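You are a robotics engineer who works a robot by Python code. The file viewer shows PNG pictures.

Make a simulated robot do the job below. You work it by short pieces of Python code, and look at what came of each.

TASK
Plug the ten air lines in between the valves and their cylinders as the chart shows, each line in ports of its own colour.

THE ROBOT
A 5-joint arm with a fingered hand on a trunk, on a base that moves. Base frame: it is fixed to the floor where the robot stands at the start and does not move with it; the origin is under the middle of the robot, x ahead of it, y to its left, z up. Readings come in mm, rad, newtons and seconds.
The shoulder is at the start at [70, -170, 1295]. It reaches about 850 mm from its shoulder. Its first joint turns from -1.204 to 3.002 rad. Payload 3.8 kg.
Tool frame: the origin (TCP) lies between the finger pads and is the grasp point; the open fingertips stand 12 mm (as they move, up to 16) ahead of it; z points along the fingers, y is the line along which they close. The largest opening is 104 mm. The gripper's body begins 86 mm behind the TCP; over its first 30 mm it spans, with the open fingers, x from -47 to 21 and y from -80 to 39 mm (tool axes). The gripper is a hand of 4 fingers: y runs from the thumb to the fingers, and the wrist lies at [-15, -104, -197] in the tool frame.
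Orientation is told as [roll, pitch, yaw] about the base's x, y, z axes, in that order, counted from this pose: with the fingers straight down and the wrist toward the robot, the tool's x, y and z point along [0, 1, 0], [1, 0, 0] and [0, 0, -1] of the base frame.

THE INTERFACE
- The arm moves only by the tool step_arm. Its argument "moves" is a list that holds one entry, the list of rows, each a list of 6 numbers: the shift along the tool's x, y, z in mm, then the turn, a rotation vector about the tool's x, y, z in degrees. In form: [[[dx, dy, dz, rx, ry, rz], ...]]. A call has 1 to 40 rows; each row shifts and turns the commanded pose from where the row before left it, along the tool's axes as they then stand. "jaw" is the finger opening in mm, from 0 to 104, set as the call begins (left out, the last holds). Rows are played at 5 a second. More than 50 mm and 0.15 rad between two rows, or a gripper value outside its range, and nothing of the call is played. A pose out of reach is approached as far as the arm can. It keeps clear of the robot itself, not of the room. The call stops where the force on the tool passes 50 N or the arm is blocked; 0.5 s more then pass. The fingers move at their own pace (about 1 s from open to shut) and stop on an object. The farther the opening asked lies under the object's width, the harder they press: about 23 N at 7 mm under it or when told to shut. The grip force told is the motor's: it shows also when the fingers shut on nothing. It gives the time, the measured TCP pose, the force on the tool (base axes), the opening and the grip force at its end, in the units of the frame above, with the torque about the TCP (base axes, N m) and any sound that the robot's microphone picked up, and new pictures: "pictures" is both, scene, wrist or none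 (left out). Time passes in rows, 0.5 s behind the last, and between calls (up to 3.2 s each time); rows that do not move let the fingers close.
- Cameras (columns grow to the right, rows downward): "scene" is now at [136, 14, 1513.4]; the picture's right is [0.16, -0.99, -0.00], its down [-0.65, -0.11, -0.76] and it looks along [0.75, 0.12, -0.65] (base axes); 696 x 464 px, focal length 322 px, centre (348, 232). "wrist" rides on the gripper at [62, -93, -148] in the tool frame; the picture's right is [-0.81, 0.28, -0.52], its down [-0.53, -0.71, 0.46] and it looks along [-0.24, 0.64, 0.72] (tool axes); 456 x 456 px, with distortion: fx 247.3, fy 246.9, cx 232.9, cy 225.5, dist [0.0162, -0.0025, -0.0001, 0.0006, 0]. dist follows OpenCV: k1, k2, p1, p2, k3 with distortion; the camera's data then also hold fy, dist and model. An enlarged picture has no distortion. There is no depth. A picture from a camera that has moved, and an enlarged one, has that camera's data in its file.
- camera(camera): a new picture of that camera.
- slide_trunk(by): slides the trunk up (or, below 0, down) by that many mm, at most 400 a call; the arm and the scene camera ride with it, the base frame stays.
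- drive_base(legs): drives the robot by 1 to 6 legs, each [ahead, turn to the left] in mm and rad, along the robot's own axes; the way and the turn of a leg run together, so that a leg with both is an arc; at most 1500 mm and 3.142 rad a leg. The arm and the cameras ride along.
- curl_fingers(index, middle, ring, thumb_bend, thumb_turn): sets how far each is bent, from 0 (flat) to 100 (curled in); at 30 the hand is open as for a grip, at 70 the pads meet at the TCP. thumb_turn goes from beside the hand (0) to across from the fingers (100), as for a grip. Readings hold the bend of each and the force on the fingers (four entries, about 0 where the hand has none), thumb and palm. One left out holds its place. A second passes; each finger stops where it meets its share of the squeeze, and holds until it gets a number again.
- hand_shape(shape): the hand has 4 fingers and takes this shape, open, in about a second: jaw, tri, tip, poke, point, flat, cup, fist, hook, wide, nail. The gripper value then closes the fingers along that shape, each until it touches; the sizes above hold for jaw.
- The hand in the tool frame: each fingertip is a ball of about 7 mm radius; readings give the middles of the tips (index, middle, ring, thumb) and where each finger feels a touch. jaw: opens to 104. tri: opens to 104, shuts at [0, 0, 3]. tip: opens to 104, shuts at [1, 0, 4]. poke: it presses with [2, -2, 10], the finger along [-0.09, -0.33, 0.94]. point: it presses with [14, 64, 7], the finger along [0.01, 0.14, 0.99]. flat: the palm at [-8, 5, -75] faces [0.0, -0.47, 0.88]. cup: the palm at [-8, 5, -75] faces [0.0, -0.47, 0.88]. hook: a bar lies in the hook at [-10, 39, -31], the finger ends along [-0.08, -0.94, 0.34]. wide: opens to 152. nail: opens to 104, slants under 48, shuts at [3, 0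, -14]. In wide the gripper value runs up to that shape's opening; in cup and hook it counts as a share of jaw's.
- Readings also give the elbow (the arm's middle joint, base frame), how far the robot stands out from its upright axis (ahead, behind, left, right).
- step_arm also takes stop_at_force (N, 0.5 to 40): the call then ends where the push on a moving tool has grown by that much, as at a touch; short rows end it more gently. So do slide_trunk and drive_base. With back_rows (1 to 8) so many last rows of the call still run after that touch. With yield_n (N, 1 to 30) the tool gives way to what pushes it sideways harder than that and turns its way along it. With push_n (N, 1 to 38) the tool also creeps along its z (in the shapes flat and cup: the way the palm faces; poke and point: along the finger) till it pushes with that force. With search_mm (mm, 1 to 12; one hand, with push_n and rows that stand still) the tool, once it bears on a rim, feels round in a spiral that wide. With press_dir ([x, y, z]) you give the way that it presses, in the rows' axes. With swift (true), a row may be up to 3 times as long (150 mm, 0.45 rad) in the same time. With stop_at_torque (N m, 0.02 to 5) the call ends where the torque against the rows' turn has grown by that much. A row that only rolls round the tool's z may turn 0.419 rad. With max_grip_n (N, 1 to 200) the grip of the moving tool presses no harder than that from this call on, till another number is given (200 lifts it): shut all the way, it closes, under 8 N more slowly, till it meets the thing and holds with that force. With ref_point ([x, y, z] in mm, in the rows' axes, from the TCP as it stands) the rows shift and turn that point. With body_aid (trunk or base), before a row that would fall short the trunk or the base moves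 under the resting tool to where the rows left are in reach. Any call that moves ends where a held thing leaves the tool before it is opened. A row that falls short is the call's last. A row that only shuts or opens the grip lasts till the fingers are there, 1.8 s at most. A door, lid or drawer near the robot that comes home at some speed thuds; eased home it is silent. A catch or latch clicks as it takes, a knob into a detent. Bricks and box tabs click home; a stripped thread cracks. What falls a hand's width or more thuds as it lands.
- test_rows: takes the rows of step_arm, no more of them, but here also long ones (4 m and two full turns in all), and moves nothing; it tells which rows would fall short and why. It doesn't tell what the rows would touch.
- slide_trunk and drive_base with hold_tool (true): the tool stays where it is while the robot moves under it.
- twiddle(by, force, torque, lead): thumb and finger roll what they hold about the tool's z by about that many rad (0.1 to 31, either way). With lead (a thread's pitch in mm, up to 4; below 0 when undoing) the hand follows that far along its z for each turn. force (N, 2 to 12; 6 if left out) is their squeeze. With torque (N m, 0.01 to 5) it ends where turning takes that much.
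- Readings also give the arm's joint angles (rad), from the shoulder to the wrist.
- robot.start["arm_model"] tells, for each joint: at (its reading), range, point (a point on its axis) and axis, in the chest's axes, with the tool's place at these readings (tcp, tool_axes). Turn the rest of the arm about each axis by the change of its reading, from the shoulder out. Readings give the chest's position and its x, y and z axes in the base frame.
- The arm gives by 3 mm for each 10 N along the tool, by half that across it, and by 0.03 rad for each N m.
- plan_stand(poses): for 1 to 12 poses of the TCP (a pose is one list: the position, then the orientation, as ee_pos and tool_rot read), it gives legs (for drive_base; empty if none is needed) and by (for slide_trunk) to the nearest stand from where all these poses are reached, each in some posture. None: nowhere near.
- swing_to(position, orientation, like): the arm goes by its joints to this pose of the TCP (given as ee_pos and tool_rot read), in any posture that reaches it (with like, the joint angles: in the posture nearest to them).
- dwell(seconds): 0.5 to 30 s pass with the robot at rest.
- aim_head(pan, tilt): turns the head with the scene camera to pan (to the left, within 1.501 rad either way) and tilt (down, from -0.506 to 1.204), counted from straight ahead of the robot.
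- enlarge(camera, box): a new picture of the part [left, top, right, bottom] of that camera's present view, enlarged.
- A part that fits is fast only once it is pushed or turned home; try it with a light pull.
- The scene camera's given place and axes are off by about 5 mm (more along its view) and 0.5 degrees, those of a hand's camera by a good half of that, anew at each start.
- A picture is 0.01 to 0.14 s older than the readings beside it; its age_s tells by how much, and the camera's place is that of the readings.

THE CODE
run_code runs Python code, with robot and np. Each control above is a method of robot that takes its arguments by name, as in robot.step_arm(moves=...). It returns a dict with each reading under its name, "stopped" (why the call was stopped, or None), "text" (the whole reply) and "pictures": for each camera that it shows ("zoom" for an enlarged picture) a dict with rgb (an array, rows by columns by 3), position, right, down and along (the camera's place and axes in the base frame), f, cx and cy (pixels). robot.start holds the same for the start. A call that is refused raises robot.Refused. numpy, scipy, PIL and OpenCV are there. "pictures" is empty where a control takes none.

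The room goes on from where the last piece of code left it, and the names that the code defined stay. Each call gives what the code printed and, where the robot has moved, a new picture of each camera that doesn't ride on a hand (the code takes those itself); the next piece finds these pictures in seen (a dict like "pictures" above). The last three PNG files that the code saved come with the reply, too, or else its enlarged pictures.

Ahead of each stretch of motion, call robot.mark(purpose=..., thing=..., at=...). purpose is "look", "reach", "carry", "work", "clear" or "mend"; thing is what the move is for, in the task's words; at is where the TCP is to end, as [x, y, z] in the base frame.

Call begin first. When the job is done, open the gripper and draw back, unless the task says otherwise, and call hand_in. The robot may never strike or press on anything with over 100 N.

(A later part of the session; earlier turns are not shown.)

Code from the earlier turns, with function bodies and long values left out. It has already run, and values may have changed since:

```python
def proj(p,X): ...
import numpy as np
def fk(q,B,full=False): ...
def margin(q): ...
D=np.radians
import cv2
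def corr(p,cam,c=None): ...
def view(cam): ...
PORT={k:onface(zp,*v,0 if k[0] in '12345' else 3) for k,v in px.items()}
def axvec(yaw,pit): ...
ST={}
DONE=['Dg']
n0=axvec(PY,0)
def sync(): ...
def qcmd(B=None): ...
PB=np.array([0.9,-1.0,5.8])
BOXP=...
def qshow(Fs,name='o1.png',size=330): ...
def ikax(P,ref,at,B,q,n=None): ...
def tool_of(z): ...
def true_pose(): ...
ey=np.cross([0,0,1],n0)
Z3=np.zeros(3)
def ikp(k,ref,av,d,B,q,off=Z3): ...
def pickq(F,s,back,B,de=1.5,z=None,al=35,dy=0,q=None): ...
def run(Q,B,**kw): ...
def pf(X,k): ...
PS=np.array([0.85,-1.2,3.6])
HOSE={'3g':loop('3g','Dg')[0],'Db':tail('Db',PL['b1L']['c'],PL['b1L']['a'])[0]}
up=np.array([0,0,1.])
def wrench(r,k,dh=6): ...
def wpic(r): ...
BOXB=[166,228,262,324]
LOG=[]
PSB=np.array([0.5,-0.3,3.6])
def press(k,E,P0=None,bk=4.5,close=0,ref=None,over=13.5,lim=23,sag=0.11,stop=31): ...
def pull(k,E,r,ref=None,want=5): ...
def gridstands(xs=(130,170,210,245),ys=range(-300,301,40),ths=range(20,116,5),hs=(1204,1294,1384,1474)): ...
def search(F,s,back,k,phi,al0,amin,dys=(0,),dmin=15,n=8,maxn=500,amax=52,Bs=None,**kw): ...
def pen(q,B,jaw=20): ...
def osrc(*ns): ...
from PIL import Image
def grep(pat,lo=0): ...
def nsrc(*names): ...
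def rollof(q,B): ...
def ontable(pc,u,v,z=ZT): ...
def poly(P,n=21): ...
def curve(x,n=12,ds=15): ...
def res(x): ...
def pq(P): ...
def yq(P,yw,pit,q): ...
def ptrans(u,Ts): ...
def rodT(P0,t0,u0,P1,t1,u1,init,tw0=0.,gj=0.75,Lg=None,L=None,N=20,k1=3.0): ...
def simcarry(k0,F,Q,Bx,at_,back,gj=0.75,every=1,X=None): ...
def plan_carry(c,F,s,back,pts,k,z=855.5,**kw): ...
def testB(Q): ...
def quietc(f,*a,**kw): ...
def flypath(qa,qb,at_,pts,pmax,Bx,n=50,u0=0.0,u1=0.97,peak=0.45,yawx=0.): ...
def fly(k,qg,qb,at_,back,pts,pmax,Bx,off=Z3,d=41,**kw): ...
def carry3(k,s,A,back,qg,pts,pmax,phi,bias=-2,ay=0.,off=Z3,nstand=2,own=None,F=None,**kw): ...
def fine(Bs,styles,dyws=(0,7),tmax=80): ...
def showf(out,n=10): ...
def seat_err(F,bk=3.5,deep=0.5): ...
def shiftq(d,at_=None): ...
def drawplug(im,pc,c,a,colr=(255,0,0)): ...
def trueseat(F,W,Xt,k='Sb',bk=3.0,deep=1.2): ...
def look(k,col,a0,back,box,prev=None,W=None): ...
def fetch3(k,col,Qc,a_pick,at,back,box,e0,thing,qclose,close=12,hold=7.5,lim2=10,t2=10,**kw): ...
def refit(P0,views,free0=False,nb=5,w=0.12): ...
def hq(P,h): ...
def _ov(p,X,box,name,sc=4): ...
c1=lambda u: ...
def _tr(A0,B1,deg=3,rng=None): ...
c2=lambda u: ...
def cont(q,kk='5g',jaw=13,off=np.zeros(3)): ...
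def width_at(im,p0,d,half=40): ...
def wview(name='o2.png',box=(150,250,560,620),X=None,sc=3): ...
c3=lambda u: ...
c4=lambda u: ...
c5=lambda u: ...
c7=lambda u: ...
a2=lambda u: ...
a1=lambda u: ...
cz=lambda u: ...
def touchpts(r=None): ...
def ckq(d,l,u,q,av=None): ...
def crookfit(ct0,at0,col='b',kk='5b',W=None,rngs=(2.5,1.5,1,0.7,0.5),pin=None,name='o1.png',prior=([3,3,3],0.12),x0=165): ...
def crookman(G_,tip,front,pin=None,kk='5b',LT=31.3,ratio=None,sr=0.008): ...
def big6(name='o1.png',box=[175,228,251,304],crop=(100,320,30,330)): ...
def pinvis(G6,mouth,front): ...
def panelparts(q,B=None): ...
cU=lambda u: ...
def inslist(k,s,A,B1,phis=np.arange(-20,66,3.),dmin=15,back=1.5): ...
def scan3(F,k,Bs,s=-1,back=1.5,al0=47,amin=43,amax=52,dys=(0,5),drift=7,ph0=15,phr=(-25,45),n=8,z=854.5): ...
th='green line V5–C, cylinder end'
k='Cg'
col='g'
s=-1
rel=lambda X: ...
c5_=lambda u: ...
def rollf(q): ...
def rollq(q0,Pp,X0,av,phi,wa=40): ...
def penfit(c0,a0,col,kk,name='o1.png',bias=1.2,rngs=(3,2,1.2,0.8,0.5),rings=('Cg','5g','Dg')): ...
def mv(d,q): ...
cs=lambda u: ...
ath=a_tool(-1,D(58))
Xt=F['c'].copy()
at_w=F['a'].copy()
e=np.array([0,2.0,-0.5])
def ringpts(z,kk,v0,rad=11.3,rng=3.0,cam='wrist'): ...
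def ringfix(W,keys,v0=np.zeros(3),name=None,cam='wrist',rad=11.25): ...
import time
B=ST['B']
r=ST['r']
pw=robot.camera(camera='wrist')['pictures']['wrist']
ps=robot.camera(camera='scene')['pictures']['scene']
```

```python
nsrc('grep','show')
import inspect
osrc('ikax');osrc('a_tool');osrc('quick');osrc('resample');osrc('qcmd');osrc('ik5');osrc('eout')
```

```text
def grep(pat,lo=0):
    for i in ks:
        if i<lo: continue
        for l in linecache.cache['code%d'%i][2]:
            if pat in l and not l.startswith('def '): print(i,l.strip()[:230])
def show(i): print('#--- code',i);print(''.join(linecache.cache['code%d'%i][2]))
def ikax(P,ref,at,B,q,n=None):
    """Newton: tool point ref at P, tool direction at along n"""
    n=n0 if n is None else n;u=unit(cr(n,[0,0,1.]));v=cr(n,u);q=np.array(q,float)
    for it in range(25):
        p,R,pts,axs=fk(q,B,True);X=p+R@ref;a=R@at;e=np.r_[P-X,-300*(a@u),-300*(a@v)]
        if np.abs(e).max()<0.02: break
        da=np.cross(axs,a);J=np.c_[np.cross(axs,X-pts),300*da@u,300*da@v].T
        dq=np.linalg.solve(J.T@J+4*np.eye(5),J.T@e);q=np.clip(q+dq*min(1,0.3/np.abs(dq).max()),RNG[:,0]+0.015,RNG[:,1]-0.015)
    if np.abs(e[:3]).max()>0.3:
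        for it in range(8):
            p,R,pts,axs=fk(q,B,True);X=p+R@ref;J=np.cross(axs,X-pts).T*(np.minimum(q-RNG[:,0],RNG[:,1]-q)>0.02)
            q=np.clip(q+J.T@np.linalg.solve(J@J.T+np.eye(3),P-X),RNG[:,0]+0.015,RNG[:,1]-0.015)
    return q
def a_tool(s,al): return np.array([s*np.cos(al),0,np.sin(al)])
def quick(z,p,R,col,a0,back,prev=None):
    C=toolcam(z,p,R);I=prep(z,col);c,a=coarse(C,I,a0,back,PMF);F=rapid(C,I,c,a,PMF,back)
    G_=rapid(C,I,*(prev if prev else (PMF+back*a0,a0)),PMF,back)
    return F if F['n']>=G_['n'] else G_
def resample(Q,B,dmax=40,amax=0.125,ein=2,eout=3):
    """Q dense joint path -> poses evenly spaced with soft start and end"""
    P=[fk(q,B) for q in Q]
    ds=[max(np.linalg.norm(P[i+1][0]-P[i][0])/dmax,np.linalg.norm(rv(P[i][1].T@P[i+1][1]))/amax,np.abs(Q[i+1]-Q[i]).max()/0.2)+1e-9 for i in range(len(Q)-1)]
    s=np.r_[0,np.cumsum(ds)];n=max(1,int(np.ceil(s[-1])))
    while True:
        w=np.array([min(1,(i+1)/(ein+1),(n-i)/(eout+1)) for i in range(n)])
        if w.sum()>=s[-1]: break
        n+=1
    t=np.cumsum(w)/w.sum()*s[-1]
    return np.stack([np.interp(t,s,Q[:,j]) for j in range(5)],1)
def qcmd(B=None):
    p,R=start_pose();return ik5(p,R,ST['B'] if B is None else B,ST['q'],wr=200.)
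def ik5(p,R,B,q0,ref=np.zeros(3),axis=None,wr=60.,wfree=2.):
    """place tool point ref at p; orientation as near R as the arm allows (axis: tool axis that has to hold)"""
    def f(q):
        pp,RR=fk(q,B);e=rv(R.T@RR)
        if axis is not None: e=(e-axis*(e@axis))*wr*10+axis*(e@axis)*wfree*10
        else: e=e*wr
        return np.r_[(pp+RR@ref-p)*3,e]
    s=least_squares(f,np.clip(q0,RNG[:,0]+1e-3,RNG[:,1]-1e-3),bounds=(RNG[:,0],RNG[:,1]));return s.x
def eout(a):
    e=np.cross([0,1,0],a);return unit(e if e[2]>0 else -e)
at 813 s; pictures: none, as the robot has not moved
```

```python
import linecache
B=ST['B'];e=np.array([-0.6,0.9,-1.3]);qg=qcmd();print(qg.round(3),rollof(qg,B))
for A_,ph_ in ((58,-32),(54,-26),(50,-22)):
    Qc,at=carry3(k,-1,A_,3.4,qg,[(917,-82,893)],0,ph_,bias=-3,off=-e,u1=0.95,nstand=1)
    print('   tip',[pf(fk(q,B)[0]+fk(q,B)[1]@(PSB+34.4*ath)+e,k).round().astype(int).tolist() for q in Qc],'pitch',[int(np.degrees(np.arcsin((fk(q,B)[1]@ath)[2]))) for q in Qc],'pen',[pen(q,B,14) for q in Qc[-3:]])
```

```text
[-0.716  1.139  1.161  0.362  0.44 ] 2.0
phi -35.0 rows 8 
 table [10, 13, 17, 21, 26, 33, 38, 41] 
 panel [26, 28, 32, 33, 37, 39, 37, 36] 
 hand [2, 6, 14, 22, 27, 17, 11, 9] 
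 plug [68, 67, 65, 65, 66, 71, 74, 75] 
 max dq [0.06 0.06 0.1  0.19 0.14] margin 0.28 every row is in reach
(0,0) m 0.44/0.47 miss 0.0 panel 7 ob (22, 13) | (10,0) m 0.56/0.66 miss 2.2 panel 7 ob (27, 5) | (-10,0) m 0.29/0.35 miss 0.0 panel 7 ob (24, 23) | (0,6) m 0.59/0.58 miss 0.0 panel 7 ob (16, 7) | (0,-6) m 0.34/0.39 miss 0.0 panel 5 ob (27, 18)
   tip [[11, -14, -56], [11, -14, -54], [10, -15, -50], [10, -15, -42], [11, -13, -34], [14, -9, -25], [16, -4, -14], [13, -1, -6], [12, 0, -1]] pitch [-28, -27, -25, -22, -18, -13, -7, -3, -2] pen [{}, {'5b': 9}, {'5b': 6}]
phi -30.0 rows 7 
 table [10, 14, 19, 24, 31, 38, 43] 
 panel [26, 28, 32, 35, 39, 38, 36] 
 hand [2, 7, 17, 26, 22, 16, 13] 
 plug [68, 66, 65, 65, 69, 73, 75] 
 max dq [0.06 0.07 0.11 0.2  0.1 ] margin 0.27 every row is in reach
(0,0) m 0.37/0.42 miss 0.0 panel 7 ob (22, 18) | (10,0) m 0.56/0.56 miss 0.0 panel 7 ob (28, 8) | (-10,0) m 0.23/0.32 miss 0.0 panel 7 ob (26, 26) | (0,6) m 0.48/0.50 miss 0.0 panel 7 ob (16, 15) | (0,-6) m 0.29/0.35 miss 0.0 panel 5 ob (26, 21)
   tip [[11, -14, -56], [11, -14, -54], [10, -15, -49], [10, -15, -40], [13, -12, -30], [16, -7, -19], [14, -3, -9], [12, -1, -3]] pitch [-28, -27, -25, -21, -17, -12, -8, -6] pen [{}, {}, {'5b': 11}]
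phi -26.0 rows 7 
 table [10, 14, 19, 24, 31, 39, 44] 
 panel [26, 27, 30, 35, 39, 38, 36] 
 hand [2, 7, 17, 26, 25, 20, 18] 
 plug [68, 67, 65, 65, 69, 73, 75] 
 max dq [0.06 0.07 0.11 0.18 0.05] margin 0.26 every row is in reach
(0,0) m 0.31/0.37 miss 0.0 panel 7 ob (23, 22) | (10,0) m 0.47/0.50 miss 0.0 panel 7 ob (23, 12) | (-10,0) m 0.17/0.29 miss 0.0 panel 6 ob (30, 29) | (0,6) m 0.40/0.44 miss 0.0 panel 7 ob (19, 19) | (0,-6) m 0.24/0.32 miss 0.0 panel 5 ob (26, 25)
   tip [[11, -14, -56], [11, -15, -54], [10, -15, -49], [10, -16, -41], [13, -13, -32], [16, -8, -22], [14, -4, -11], [12, -1, -5]] pitch [-28, -27, -25, -23, -19, -15, -11, -9] pen [{}, {}, {}]
at 813 s; pictures: scene
```

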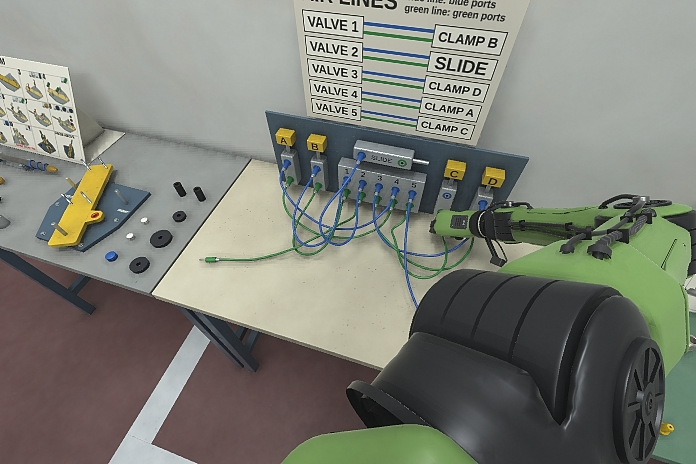

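```python
Qc,at=carry3(k,-1,56,3.4,qg,[(917,-82,893)],0,-32,bias=-3,off=-e,u1=0.95,nstand=1)
robot.mark(purpose='carry',thing=th,at=fk(Qc[-1],B)[0].round().tolist())
r=run(np.array([qg]),B,jaw=0,max_grip_n=12);print('   ',r['finger forces'],r['fingertips'][0],r['fingertips'][3],r['touch'])
if not r['stopped'] and r['fingertips'][0][1]-r['fingertips'][3][1]>=18:
    r=run(Qc[1:],B,max_grip_n=11,pictures='wrist');print('   ',r['finger forces'],r['fingertips'][0],r['fingertips'][3],r['touch'])
    LOG.clear();G=look(k,col,ath,3.4,BOXP,None,wpic(r));LOG.append(G);qshow(LOG,'o1.png')
    W=true_pose();v,n=ringfix(W,[k,'Cb','Dg','Sg'],name='o3.png');pW8=wview(box=(0,0,684,684),sc=1,name='o2.png')
```

```text
phi -32.0 rows 8 
 table [10, 13, 17, 21, 26, 33, 38, 43] 
 panel [26, 28, 31, 33, 37, 39, 38, 36] 
 hand [2, 6, 14, 22, 28, 19, 13, 11] 
 plug [68, 67, 65, 65, 66, 71, 74, 75] 
 max dq [0.06 0.06 0.1  0.18 0.11] margin 0.28 every row is in reach
(0,0) m 0.41/0.45 miss 0.0 panel 7 ob (22, 15) | (10,0) m 0.65/0.60 miss 0.0 panel 7 ob (30, 5) | (-10,0) m 0.26/0.33 miss 0.0 panel 7 ob (25, 24) | (0,6) m 0.52/0.54 miss 0.0 panel 7 ob (16, 11) | (0,-6) m 0.31/0.37 miss 0.0 panel 5 ob (27, 19)
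  t 813.6 F [-0.7 -0.2 -0.1] w 11.1 g 8.3 stop None heard None
    [1.3, 0.0, 0.1, 0.1, 1.3, 0.1] [-0.7, 12.2, 4.5] [0.3, -13.9, 3.0] [[-0.4, 7.1, 4.2], None, None, [-0.4, -6.9, 2.9]]
  t 815.7 F [-0.9 -0.6  0.1] w 13.1 g 10.9 stop None heard None
    [9.5, 0.1, 0.0, 0.1, 9.8, 0.0] [1.1, 10.3, 2.5] [-0.7, -12.5, 2.8] [[-0.1, 7.3, 2.5], None, None, [-0.1, -8.0, 1.4]]
  look n 70/80 ports 1 sh 1.6 tip depth -9.9 off [ 1.9 -2.5] dir 1.1 -5.7 | alpha 56.9 out -2.0 along 3.3 y 0.5 ay 4
   ringfix [-0.7  0.1  1.8] [0.2 0.1 0.1] [('Cg', 23), ('Cb', 72), ('Dg', 24)]
at 817 s; pictures: scene, o1.png, o3.png, o2.png
```

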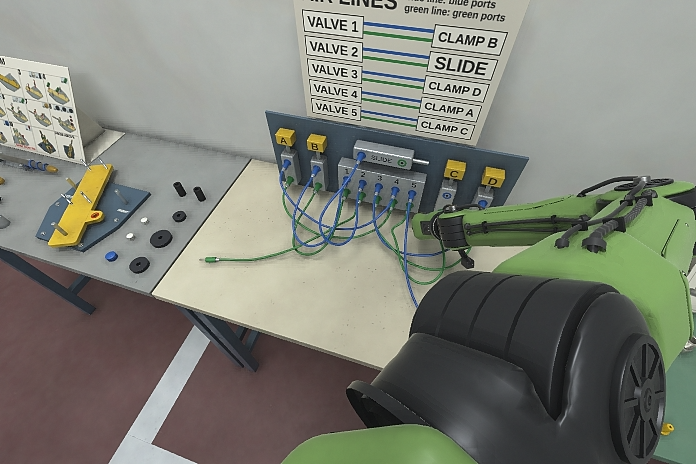

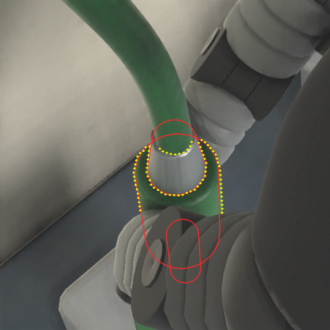

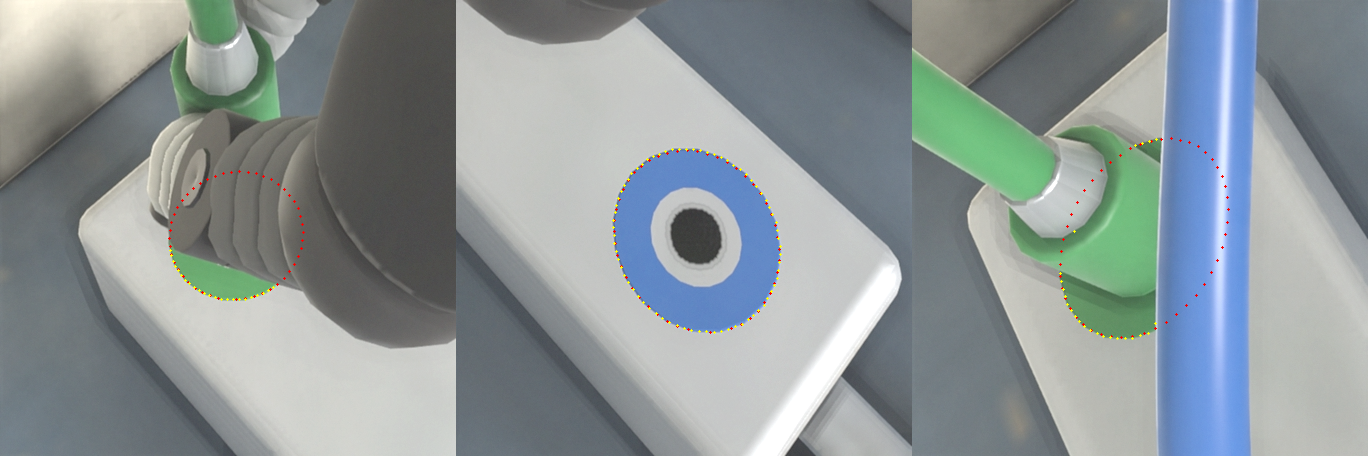

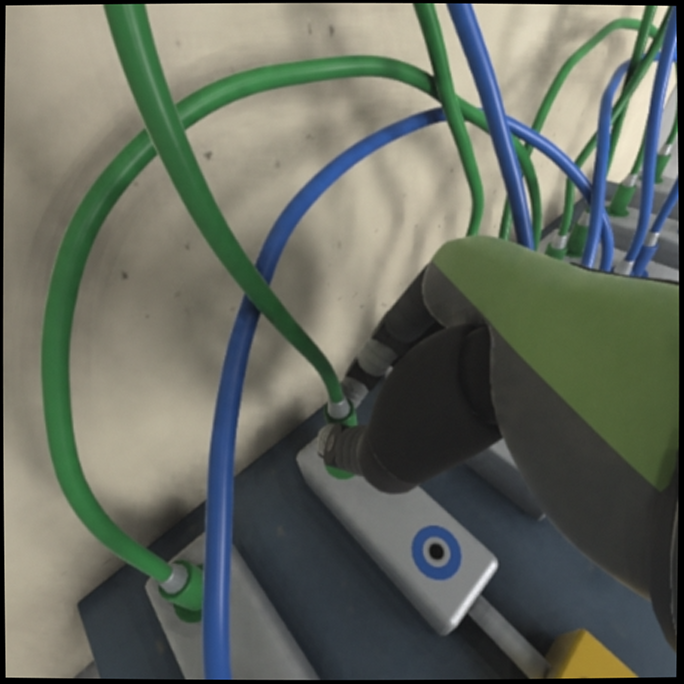

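```python
def look2(k,col,a0,back,box,prev=None,keys=None,v0=Z3):
    G=look(k,col,a0,back,box,prev,None);W=true_pose();v,n=ringfix(W,keys,v0);p,R=tool_of(W);p=p-v
    G.update(p=p,R=R,cw=p+R@G['c'],aw=R@G['a'],nport=n,v=v);t=G['cw']+31*G['aw']-PORT[k];G['dep']=t@n0;G['lat']=np.array([t@ey,t[2]]);ST['p'],ST['R']=p,R
    print(f"   TRUE tip depth {G['dep']:.1f} off {G['lat'].round(1)} dir {np.degrees(G['aw']@ey):.1f} {np.degrees(G['aw'][2]):.1f}");LOG.append(G);return G
def tshift(ds,q0=None):
    """rows that shift the pinch by the given base vectors, the port axis keeping its place in the tool"""
    B=ST['B'];q=qcmd() if q0 is None else q0;p,R=fk(q,B);X=p+R@PS;av=R.T@n0;Q=[]
    for d in ds: q=ikax(X+d,PS,av,B,q);Q.append(q)
    return np.array(Q)
def tipshift(G,ts,q0=None):
    """rows that bring the plug's tip to (depth,left,up) of port k"""
    B=ST['B'];q=qcmd() if q0 is None else q0;p,R=fk(q,B);ref=G['c']+31*G['a'];X=p+R@ref;av=R.T@n0;Q=[];t0=G['cw']+31*G['aw']
    for t in ts: q=ikax(X+PORT[k]+t[0]*n0+t[1]*ey+t[2]*up-t0,ref,av,B,q);Q.append(q)
    return np.array(Q)
KEYS=[k,'Cb','Dg'];LOG.clear();G=look2(k,col,ath,3.4,BOXP,(G['c'],G['a']),KEYS,v)
robot.mark(purpose='work',thing='feed the plug into port '+k,at=(PORT[k]-28*n0).round().tolist())
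Q=tipshift(G,[(-6,0.3,-0.3),(-3.5,0,0.2)]);print([rollof(q,B) for q in Q]);r=run(Q,B);print(r['finger forces'],r['touch'])
G=look2(k,col,ath,3.4,BOXP,(G['c'],G['a']),KEYS,G['v']);qshow(LOG,'o1.png')
```

```text
look n 76/76 ports 0 sh 1.7 tip depth -9.8 off [2.6 0.4] dir 3.8 -3.1 | alpha 53.4 out -2.2 along 3.3 y 0.6 ay 5
   ringfix [-0.8 -1.5  1.2] [0.2 0.1 0.1] [('Cg', 22), ('Cb', 72), ('Dg', 23)]
   TRUE tip depth -8.9 off [ 4.  -0.7] dir 3.8 -3.1
[-31.5, -31.3]
  t 819.0 F [-0.3 -0.4  0.1] w 13.1 g 10.9 stop None heard None
[9.6, 0.0, 0.0, 0.0, 9.5, 0.1] [[0.1, 6.9, 3.4], None, None, [-0.3, -8.2, 1.5]]
  look n 72/76 ports 0 sh 1.8 tip depth -5.6 off [0.7 2.1] dir 4.0 -1.7 | alpha 52.2 out -2.3 along 3.5 y 0.5 ay 4
   ringfix [-1.6 -1.1 -0.1] [0.3 0.1 0.1] [('Cg', 4), ('Cb', 72), ('Dg', 21)]
   TRUE tip depth -3.9 off [1.6 2.1] dir 4.0 -1.7
at 820 s; pictures: scene, o1.png
```

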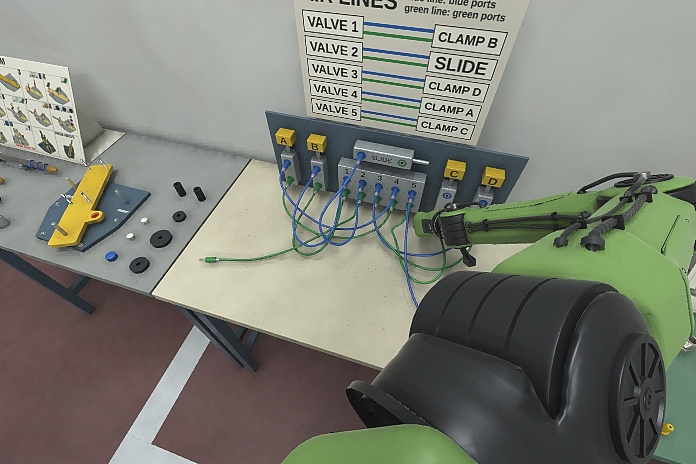

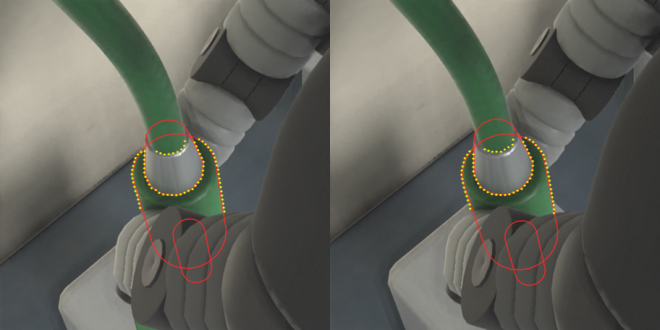

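```python
LOG.clear();G=look2(k,col,G['a'],3.4,BOXP,(G['c'],G['a']),KEYS,G['v'])
if G['n']>50 and np.linalg.norm(G['lat'])<6:
    Q=tipshift(G,[(-3.2,-0.3,-0.3),(-1.5,-0.3,-0.3),(1,-0.2,-0.2),(4,0,-0.2)]);r=run(Q,B,stop_at_force=3.5);print(r['finger forces'],r['touch'])
    if r['stopped']: sync()
    G=look2(k,col,G['a'],3.4,BOXP,(G['c'],G['a']),KEYS,G['v'])
qshow(LOG,'o1.png')
```

```text
look n 69/73 ports 0 sh 1.0 tip depth -6.3 off [1.1 3. ] dir 4.7 0.1 | alpha 50.4 out -2.2 along 2.7 y 0.6 ay 4
   ringfix [-1.3 -1.1 -0.1] [0.3 0.1 0.1] [('Cg', 6), ('Cb', 72), ('Dg', 22)]
   TRUE tip depth -5.0 off [2.1 3.1] dir 4.7 0.1
  t 823.7 F [-0.4 -1.4  0.4] w 13.0 g 11.7 stop None heard None
[9.7, 0.1, 0.0, 0.0, 9.7, 0.0] [[0.8, 6.2, 3.3], None, None, [-0.1, -7.4, 1.8]]
  look n 69/72 ports 0 sh 1.3 tip depth 4.9 off [ 0.7 -0.4] dir 5.8 -0.4 | alpha 50.2 out -2.1 along 3.3 y 1.2 ay 5
   ringfix [ 0.5 -0.5  1.1] [0.3 0.1 0.1] [('Cg', 0), ('Cb', 72), ('Dg', 23)]
   TRUE tip depth 4.4 off [ 1.3 -1.5] dir 5.8 -0.4
at 824 s; pictures: scene, o1.png
```

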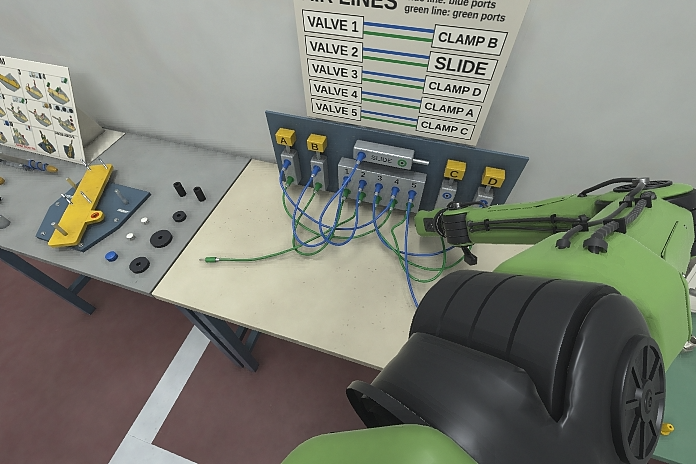

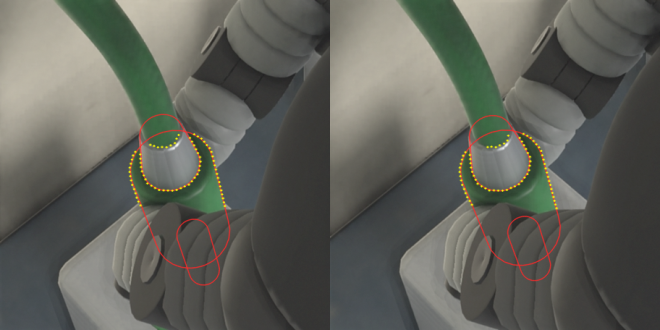

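```python
def mkE(G):
    B=ST['B'];q=qcmd();pc,Rk=fk(q,B);c,a=G['c'],G['a'];bk=(c-PS)@a;Pp_=c-bk*a
    return dict(G=G,q=q,Pp=Pp_,bk=bk,o=pc+Rk@Pp_-G['p']-G['R']@Pp_,av=Rk.T@n0,inside=True,B=B.copy())
def stage3(k,col,E,box,keys,t=10,lim=12):
    B=E['B'];G=E['G'];q=E['q'];Pp=E['Pp'];cm=pf(G['p']+G['R']@Pp,k);Q=[]
    for tt,w in ((max(6.5,G['dep']+1),0.6),(8.3,1),(t,1)): q=ikp(k,Pp,E['av'],31+E['bk']-tt,B,q,E['o']+(1-w)*(cm[1]*ey+cm[2]*up));Q.append(q)
    r=run(np.array(Q),B,max_grip_n=lim,stop_at_force=11);E['q']=q
    G=look2(k,col,G['a'],E['bk'],box,(G['c'],G['a']),keys,G['v']);E['G']=G;print('   pinch',pf(G['p']+G['R']@Pp,k).round(1),r['finger forces'],end=' ');E['side']=wrench(r,k);return r
LOG.clear();G=look2(k,col,G['a'],3.4,BOXP,(G['c'],G['a']),KEYS,G['v']);E=mkE(G);print(E['bk'],E['o'],pf(G['p']+G['R']@E['Pp'],k))
r=stage3(k,col,E,BOXP,KEYS);G=E['G'];qshow(LOG,'o1.png')
```

```text
look n 70/73 ports 0 sh 1.4 tip depth 5.0 off [ 0.6 -0.2] dir 5.6 -0.1 | alpha 50.1 out -2.1 along 3.4 y 1.1 ay 5
   ringfix [ 0.6 -0.5  1.1] [0.3 0.1 0.1] [('Cg', 0), ('Cb', 72), ('Dg', 23)]
   TRUE tip depth 4.5 off [ 1.1 -1.3] dir 5.6 -0.1
4.9969844547374755 [ 0.217 -2.364  1.428] [31.358 -2.395 -1.264]
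  t 824.5 F [-3.9 -1.1  0.8] w 13.1 g 11.8 stop None heard None
  look n 72/76 ports 0 sh 1.0 tip depth 5.3 off [-0.2  0.7] dir 1.6 -1.3 | alpha 53.3 out -1.3 along 1.8 y 0.5 ay 2
   ringfix [-0.9 -0.8  0.7] [0.3 0.1 0.1] [('Cg', 0), ('Cb', 72), ('Dg', 20)]
   TRUE tip depth 6.3 off [ 0.5 -0.1] dir 1.6 -1.3
   pinch [28.3  0.1  1.1] [9.4, 0.1, 0.1, 0.0, 10.4, 0.0] axial 4.0 side(left,up) -0.9 0.8 | moment at hole (left,up) 56 37 | as side force on the tool -1.1 1.6
at 824 s; pictures: scene, o1.png
```

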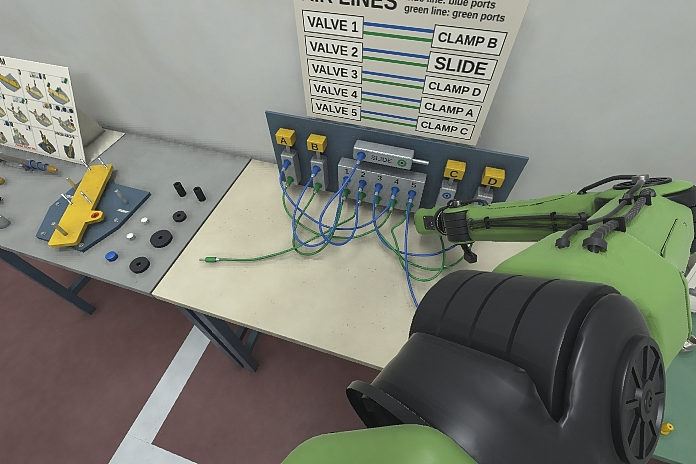

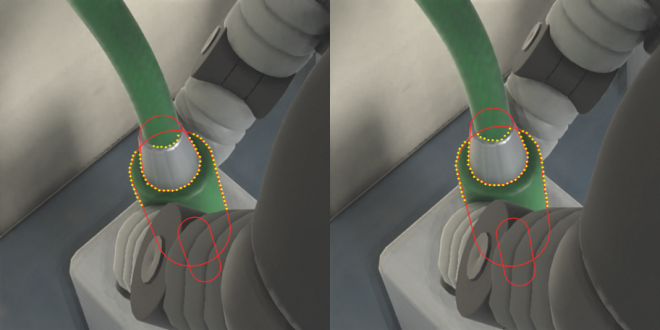

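```python
LOG.clear();G=look2(k,col,G['a'],3.4,BOXP,(G['c'],G['a']),KEYS,G['v']);E2=mkE(G);print(E2['bk'],E2['o'].round(1),E['o'].round(1))
E2['o']=E['o'].copy();E=E2
r=press(k,E,None,bk=E['bk'],close=1,ref=E['Pp'],sag=0.04,over=14);print(r.get('heard'),r['touch'])
G=look2(k,col,G['a'],2,BOXP,(G['c'],G['a']),KEYS,G['v']);qshow(LOG,'o1.png')
```

```text
look n 72/76 ports 0 sh 1.4 tip depth 5.2 off [-0.4  0.6] dir 1.5 -1.4 | alpha 53.5 out -1.2 along 1.7 y 0.4 ay 2
   ringfix [-1.  -0.8  0.7] [0.3 0.1 0.1] [('Cg', 0), ('Cb', 72), ('Dg', 19)]
   TRUE tip depth 6.2 off [ 0.3 -0.1] dir 1.5 -1.4
3.401415628747677 [ 2.4 -2.4  0.3] [ 0.2 -2.4  1.4]
  t 826.5 F [-14.5  -2.4  -3.6] w 11.8 g 23.5 stop None heard snap
   pinch [15.1  0.8  1.6] [22.4, 0.0, 0.0, 0.0, 23.3, 0.0] margin 0.45 axial 14.6 side(left,up) -1.5 -3.6 | moment at hole (left,up) -58 121 | as side force on the tool -5.7 -2.8
snap [[0.9, 6.8, 3.0], None, None, [3.1, -7.5, 2.4]]
  look n 72/72 ports 0 sh 1.4 tip depth 18.4 off [-1.   0.5] dir -1.8 -0.6 | alpha 54.2 out -0.5 along 0.6 y 0.1 ay -2
   ringfix [-0.3 -0.8  0.5] [0.2 0.1 0.1] [('Cg', 6), ('Cb', 72), ('Dg', 26)]
   TRUE tip depth 18.8 off [-0.2  0. ] dir -1.8 -0.6
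at 827 s; pictures: scene, o1.png
```

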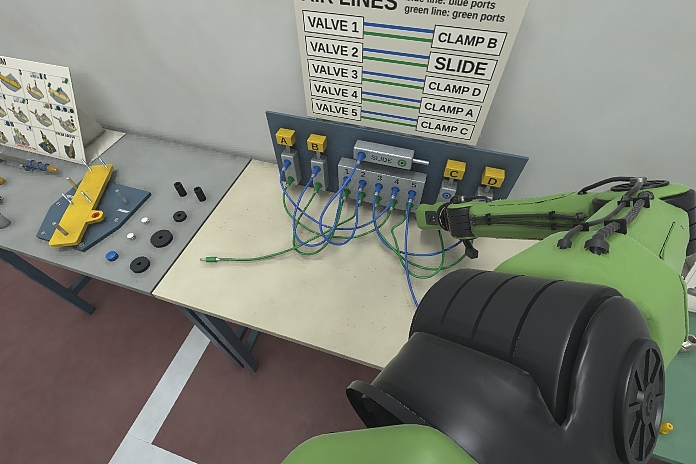

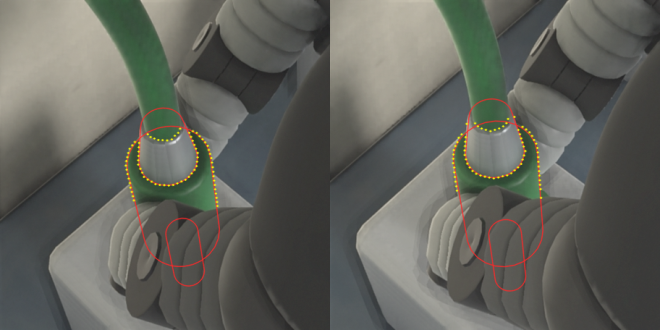

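```python
r=pull(k,E,r,ref=E['Pp'],want=6);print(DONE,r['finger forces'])
LOG.clear();G=look2(k,col,G['a'],2,BOXP,(G['c'],G['a']),KEYS,G['v']);qshow(LOG,'o1.png')
nsrc('transit','hover','lower','search','scan3','inslist')
```

```text
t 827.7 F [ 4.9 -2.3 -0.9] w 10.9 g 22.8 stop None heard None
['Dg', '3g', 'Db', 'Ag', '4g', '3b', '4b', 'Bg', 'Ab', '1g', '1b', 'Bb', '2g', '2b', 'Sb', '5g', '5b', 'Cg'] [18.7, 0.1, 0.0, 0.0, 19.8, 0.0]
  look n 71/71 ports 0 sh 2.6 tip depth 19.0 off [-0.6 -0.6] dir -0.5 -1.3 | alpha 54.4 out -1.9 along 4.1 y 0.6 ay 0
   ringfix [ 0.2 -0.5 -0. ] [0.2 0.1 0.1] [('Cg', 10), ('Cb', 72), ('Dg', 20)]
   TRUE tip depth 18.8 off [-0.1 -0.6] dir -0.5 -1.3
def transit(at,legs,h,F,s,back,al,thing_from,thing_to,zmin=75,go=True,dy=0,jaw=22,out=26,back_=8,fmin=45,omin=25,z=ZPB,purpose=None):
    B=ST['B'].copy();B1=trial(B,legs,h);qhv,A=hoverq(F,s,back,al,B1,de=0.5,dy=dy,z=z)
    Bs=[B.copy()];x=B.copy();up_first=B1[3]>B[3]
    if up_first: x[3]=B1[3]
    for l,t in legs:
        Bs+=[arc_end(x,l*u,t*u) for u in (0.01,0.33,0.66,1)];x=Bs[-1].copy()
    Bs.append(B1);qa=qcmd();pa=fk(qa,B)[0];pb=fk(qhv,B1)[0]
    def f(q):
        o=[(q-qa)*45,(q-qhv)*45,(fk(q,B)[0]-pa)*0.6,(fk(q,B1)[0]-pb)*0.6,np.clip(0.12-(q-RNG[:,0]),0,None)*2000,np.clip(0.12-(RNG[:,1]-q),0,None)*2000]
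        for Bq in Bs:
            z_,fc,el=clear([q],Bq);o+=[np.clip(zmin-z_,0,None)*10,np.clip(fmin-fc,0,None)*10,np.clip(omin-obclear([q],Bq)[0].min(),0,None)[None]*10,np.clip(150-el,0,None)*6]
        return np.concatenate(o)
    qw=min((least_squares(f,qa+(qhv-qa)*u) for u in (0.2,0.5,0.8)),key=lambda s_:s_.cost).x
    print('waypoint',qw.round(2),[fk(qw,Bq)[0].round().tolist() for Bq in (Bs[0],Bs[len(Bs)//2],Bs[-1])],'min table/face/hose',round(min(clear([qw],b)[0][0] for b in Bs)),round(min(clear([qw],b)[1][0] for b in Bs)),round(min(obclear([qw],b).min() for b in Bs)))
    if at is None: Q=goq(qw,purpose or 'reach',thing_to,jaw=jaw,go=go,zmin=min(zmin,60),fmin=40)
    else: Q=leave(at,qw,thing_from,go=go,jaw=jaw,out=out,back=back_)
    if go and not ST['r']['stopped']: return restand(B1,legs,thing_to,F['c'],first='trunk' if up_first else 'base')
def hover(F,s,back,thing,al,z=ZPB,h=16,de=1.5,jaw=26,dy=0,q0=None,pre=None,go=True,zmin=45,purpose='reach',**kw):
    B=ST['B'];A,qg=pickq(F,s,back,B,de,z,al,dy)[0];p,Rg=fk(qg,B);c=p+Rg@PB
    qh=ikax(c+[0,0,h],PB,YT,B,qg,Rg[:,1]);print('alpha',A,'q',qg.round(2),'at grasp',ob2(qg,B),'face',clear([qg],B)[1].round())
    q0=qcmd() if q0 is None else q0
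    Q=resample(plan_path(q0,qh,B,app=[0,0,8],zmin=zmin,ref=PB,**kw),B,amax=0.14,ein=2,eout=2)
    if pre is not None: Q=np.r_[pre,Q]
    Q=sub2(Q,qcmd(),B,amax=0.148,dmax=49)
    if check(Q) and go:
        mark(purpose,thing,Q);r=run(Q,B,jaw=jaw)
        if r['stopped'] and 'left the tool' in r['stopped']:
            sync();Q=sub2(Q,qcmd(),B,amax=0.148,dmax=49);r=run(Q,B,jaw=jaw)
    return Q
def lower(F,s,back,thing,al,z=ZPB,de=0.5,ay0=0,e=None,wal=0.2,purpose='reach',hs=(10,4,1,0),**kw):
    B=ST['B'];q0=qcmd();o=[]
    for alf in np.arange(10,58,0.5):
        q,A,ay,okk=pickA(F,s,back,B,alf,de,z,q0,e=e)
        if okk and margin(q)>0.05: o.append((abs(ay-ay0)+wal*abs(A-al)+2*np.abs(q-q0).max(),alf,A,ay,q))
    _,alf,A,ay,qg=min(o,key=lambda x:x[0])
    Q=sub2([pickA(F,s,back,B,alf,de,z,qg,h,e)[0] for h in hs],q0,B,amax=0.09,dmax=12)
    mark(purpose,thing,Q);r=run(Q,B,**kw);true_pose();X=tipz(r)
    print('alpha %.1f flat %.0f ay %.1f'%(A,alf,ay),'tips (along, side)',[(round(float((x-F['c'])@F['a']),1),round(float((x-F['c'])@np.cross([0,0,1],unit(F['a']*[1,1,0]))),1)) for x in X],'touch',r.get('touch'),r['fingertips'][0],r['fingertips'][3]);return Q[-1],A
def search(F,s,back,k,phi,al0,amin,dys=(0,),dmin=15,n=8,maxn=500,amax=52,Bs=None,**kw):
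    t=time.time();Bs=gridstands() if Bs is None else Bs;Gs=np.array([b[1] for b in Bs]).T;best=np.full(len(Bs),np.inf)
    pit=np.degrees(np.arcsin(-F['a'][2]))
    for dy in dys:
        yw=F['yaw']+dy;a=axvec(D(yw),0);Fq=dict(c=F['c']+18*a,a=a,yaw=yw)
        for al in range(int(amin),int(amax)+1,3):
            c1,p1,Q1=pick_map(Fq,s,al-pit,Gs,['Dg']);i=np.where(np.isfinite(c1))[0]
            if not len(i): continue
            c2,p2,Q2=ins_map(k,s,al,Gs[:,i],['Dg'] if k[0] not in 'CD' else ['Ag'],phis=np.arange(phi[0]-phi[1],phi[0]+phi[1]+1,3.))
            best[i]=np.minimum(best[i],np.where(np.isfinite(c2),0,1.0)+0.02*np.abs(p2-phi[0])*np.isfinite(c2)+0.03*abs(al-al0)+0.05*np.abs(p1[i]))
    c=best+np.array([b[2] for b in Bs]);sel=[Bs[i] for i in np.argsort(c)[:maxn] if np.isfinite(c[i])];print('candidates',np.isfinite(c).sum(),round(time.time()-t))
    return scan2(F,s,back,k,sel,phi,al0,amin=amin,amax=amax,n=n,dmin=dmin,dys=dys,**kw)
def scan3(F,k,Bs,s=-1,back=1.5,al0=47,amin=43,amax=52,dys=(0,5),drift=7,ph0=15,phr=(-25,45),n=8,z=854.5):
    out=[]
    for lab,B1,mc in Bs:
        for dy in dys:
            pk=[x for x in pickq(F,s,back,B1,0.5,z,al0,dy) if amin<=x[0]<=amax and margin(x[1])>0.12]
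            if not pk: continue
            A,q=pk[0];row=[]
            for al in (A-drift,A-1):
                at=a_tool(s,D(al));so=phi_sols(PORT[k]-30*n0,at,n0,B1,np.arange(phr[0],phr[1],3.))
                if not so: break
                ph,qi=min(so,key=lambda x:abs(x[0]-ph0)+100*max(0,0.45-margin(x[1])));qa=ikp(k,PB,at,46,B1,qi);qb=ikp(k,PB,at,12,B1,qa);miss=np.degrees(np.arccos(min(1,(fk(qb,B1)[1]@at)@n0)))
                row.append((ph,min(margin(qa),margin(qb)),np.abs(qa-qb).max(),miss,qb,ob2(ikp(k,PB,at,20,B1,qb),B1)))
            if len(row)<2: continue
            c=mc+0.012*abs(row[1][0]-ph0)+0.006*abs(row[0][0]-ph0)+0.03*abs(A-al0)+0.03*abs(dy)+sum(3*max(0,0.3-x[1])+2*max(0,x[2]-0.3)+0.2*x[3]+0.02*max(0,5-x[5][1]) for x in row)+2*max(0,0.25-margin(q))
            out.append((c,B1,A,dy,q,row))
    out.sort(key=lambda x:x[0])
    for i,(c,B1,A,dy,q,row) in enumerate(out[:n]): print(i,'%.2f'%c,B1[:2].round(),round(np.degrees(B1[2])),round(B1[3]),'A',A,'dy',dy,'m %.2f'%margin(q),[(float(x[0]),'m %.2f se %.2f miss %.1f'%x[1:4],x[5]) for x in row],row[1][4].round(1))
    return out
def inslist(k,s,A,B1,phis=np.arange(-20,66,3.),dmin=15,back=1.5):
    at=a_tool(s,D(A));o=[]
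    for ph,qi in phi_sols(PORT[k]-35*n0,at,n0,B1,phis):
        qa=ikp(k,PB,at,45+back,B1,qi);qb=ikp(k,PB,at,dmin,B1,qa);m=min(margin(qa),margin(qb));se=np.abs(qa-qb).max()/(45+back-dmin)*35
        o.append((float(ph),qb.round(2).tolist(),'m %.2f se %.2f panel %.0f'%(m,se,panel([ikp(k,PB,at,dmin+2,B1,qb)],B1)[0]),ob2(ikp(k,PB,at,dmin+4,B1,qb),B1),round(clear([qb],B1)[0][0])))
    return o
at 828 s; pictures: scene, o1.png
```

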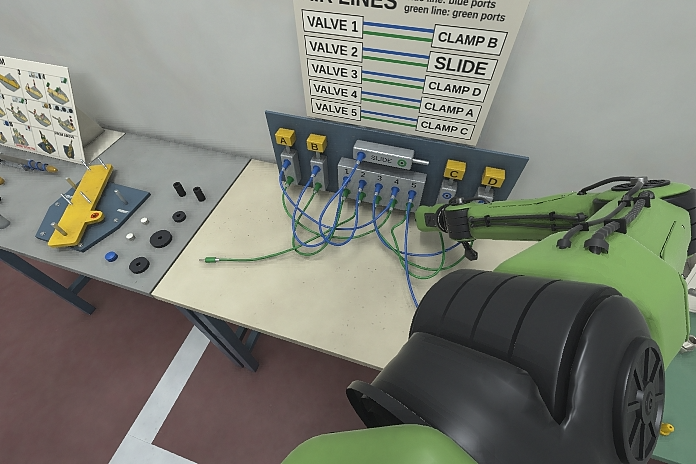

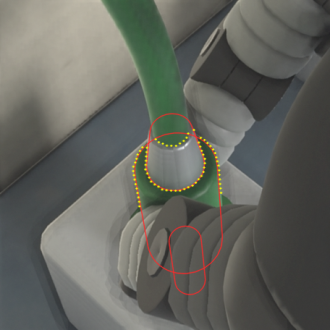

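```python
nsrc('leave','gridstands','legs_to','pickq','hoverq','goq')
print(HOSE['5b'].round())
```

```text
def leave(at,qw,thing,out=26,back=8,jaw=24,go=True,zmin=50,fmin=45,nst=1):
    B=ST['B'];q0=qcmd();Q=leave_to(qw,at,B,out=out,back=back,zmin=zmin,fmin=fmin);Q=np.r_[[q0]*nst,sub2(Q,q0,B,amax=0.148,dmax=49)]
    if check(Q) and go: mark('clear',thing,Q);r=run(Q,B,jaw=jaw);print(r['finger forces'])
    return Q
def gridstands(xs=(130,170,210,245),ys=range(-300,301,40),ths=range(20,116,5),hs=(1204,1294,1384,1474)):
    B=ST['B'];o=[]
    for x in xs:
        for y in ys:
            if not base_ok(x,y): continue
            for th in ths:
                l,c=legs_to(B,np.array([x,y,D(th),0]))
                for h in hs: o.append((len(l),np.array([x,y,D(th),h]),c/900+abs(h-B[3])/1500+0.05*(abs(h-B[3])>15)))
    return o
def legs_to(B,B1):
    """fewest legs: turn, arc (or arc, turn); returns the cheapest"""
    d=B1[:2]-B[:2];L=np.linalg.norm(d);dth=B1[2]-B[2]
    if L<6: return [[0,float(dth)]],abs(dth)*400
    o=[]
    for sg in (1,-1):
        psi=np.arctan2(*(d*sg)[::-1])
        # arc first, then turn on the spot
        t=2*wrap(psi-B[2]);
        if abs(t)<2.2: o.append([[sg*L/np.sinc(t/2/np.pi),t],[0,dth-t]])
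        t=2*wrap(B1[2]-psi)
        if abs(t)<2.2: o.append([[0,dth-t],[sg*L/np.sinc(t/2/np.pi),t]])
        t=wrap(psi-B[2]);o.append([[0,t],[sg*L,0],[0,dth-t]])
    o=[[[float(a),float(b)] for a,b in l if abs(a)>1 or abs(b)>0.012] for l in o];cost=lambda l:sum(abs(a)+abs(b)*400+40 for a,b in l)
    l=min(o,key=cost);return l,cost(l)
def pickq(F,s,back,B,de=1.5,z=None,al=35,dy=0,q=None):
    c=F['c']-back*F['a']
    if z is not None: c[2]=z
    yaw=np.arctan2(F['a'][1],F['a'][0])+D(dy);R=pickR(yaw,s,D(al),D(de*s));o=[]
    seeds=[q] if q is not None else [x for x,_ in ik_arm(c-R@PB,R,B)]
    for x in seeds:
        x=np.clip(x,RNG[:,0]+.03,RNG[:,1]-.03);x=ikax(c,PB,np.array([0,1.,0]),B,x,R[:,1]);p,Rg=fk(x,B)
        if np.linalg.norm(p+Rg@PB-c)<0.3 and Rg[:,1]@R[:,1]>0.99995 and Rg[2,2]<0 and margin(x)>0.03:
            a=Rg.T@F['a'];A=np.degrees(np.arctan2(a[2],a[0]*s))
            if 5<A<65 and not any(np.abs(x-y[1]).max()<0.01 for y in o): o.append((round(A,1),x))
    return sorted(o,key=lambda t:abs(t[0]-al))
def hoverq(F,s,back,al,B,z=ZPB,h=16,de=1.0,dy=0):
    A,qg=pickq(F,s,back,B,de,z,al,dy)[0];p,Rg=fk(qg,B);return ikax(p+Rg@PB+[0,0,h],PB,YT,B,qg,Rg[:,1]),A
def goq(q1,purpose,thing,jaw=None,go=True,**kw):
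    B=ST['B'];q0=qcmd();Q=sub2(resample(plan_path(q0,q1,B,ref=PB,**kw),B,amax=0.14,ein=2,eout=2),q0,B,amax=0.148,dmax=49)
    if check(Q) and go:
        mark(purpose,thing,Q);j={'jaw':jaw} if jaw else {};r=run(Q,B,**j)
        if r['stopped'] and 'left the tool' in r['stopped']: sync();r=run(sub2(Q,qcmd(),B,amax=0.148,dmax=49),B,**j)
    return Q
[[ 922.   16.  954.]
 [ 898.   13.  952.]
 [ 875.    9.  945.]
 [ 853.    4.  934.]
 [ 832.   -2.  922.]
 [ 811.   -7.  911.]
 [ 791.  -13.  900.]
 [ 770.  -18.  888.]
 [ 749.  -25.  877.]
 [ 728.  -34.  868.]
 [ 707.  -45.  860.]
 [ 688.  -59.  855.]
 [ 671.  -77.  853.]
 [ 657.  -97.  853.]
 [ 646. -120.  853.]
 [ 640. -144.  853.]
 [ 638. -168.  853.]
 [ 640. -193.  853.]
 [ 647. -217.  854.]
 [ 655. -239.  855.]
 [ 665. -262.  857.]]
at 828 s; pictures: none, as the robot has not moved
```

```python
S=view('scene');W=view('wrist');Pb=np.array([[668,-285,857.]]);print(proj(corr(S,'scene'),Pb),proj(corr(W,'wrist'),Pb),(Pb[0]-W['position'])@W['along'],W['position'])
def mkF(c,yaw,pit=0): return dict(c=np.array(c,float),a=axvec(D(yaw),D(pit)),yaw=yaw)
HOSE['5g']=poly([(940,16,907),(922,16,907),(895,17,905),(868,32,900),(845,28,897),(805,5,885),(765,-15,868),(745,-50,858),(765,-92,875),(820,-104,900),(880,-82,907),(930,-72,907)],21)
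k='Cb';col='b';th='blue line V5–C, cylinder end'
for yw in (-75,-85,-95):
    Fg=mkF((668,-285,857.3),yw);print('yaw',yw)
    Bs=[(0,np.r_[B[:3],h_],0) for h_ in (1230,1280,1330,1380,1430,1474)]
    o_=scan3(Fg,'Cb',Bs,dys=(0,-4,4),amin=40,amax=56,ph0=-10,phr=(-45,45),n=4)
```

```text
[[507.912 347.641]] [[726.56  415.285]] -89.68010000000004 [ 792.1 -142.1  988.5]
yaw -75
yaw -85
yaw -95
at 828 s; pictures: none, as the robot has not moved
```

```python
for yw in (-85,):
    Fg=mkF((668,-285,857.3),yw)
    for h_ in (1230,1300,1380,1474):
        B1=np.r_[B[:3],h_];print(h_,[(dy,[(x[0],round(margin(x[1]),2)) for x in pickq(Fg,-1,1.5,B1,0.5,854.5,47,dy)]) for dy in (-20,-10,0,10,20)])
        for al in (42,48,54): print('    ',al,[(x[0],x[2],x[3]) for x in inslist('Cb',-1,al,B1,np.arange(-60,66,2.))])
nsrc('scan2')
```

```text
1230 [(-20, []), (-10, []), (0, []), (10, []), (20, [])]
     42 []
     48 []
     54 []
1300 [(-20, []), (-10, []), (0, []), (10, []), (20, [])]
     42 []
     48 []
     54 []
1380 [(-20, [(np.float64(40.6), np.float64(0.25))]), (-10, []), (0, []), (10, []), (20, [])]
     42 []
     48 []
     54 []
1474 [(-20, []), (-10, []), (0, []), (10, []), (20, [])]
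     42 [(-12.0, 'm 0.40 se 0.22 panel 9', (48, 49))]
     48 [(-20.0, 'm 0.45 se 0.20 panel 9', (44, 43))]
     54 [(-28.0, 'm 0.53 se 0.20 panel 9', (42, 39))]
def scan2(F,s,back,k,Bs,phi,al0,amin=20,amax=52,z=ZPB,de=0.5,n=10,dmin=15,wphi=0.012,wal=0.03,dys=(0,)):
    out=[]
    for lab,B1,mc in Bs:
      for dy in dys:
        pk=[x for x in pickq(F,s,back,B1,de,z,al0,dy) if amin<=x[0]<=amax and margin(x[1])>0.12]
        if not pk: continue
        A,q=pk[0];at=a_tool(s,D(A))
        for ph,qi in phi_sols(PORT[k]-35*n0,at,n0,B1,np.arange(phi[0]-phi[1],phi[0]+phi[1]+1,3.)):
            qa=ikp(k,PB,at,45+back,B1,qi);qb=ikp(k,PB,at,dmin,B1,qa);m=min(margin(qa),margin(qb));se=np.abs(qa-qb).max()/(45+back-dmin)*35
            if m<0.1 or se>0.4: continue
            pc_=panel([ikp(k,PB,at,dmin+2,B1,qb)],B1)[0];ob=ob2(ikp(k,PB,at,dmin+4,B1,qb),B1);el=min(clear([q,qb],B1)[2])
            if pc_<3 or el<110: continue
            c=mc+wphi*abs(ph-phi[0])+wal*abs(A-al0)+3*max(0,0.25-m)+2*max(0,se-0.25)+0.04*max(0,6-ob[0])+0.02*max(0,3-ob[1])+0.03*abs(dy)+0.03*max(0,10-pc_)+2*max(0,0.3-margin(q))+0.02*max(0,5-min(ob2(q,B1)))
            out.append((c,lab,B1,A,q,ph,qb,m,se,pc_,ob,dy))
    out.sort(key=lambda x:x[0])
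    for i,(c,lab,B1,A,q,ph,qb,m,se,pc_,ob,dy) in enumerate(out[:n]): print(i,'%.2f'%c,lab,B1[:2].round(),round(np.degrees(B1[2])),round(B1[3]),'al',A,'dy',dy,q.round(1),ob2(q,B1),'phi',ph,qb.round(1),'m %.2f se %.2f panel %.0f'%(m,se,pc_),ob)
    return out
at 828 s; pictures: none, as the robot has not moved
```

```python
Fg=mkF((668,-285,857.3),-85)
Bs=gridstands(xs=(90,130,170,210,240),ys=range(-380,61,40),ths=range(35,116,5),hs=(1204,1294,1384,1474))
t0=time.time();o_=search(Fg,-1,1.5,'Cb',(0,42),48,42,n=14,maxn=150,Bs=Bs,z=854.5,wphi=0.004);print(time.time()-t0)
```

```text
candidates 346 1
0 0.93 3 [ 130. -340.] 85 1384 al 45.1 dy 0 [-0.5  0.8  1.7 -1.8  1.3] (235, 135) phi 3.0 [-0.4  1.2  0.9  0.2  0.5] m 0.51 se 0.30 panel 9 (46, 44)
1 0.93 2 [ 170. -340.] 100 1474 al 45.9 dy 0 [-0.6  0.6  1.3 -1.5  1.5] (235, 135) phi -15.0 [-0.6  1.1  0.7  0.   0.5] m 0.36 se 0.29 panel 9 (46, 46)
2 0.95 2 [ 170. -300.] 100 1474 al 46.1 dy 0 [-0.7  0.6  1.4 -1.5  1.6] (235, 134) phi -21.0 [-0.8  1.1  0.8 -0.   0.6] m 0.22 se 0.26 panel 9 (43, 43)
3 0.95 2 [ 130. -380.] 90 1384 al 49.8 dy 0 [-0.4  0.7  1.5 -1.8  1.2] (235, 131) phi -3.0 [-0.4  1.2  0.9  0.1  0.5] m 0.52 se 0.27 panel 9 (50, 47)
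4 1.14 2 [ 170. -380.] 100 1474 al 44.4 dy 0 [-0.5  0.6  1.3 -1.6  1.5] (235, 136) phi -6.0 [-0.4  1.   0.6  0.2  0.4] m 0.51 se 0.36 panel 9 (50, 52)
5 1.24 3 [ 130. -300.] 85 1384 al 48.8 dy 0 [-0.6  0.8  1.7 -1.8  1.3] (235, 132) phi -12.0 [-0.6  1.3  1.  -0.   0.6] m 0.18 se 0.36 panel 9 (48, 47)
6 1.32 3 [ 130. -260.] 95 1474 al 43.5 dy 0 [-0.7  0.6  1.3 -1.3  1.5] (235, 136) phi -9.0 [-0.5  1.   0.5  0.3  0.4] m 0.41 se 0.38 panel 9 (51, 52)
7 1.38 3 [  90. -220.] 80 1384 al 51.7 dy 0 [-0.7  0.8  1.6 -1.6  1.3] (235, 129) phi -12.0 [-0.5  1.2  0.8  0.3  0.3] m 0.37 se 0.38 panel 9 (49, 49)
8 1.48 3 [  90. -220.] 65 1294 al 47.7 dy 0 [-0.5  1.   1.9 -1.8  1.1] (235, 133) phi 33.0 [-0.   1.1  0.9  0.5  0.4] m 0.83 se 0.33 panel 9 (29, 13)
9 1.73 3 [ 130. -180.] 60 1294 al 43.0 dy 0 [-0.7  1.   2.1 -1.8  1.2] (235, 137) phi -15.0 [-1.   2.   1.3  0.   1. ] m 0.15 se 0.31 panel 9 (44, 45)
10 1.87 3 [170. -20.] 35 1204 al 48.4 dy 0 [-0.7  1.2  2.3 -1.8  1. ] (235, 132) phi -18.0 [-0.8  2.3  1.5  0.   0.8] m 0.25 se 0.16 panel 9 (42, 41)
11 2.25 3 [  90. -100.] 45 1204 al 50.0 dy 0 [-0.4  1.1  2.1 -1.9  0.8] (235, 131) phi -24.0 [-1.   2.3  1.2  0.2  1. ] m 0.14 se 0.22 panel 9 (41, 40)
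6.2295777797698975
at 828 s; pictures: none, as the robot has not moved
```

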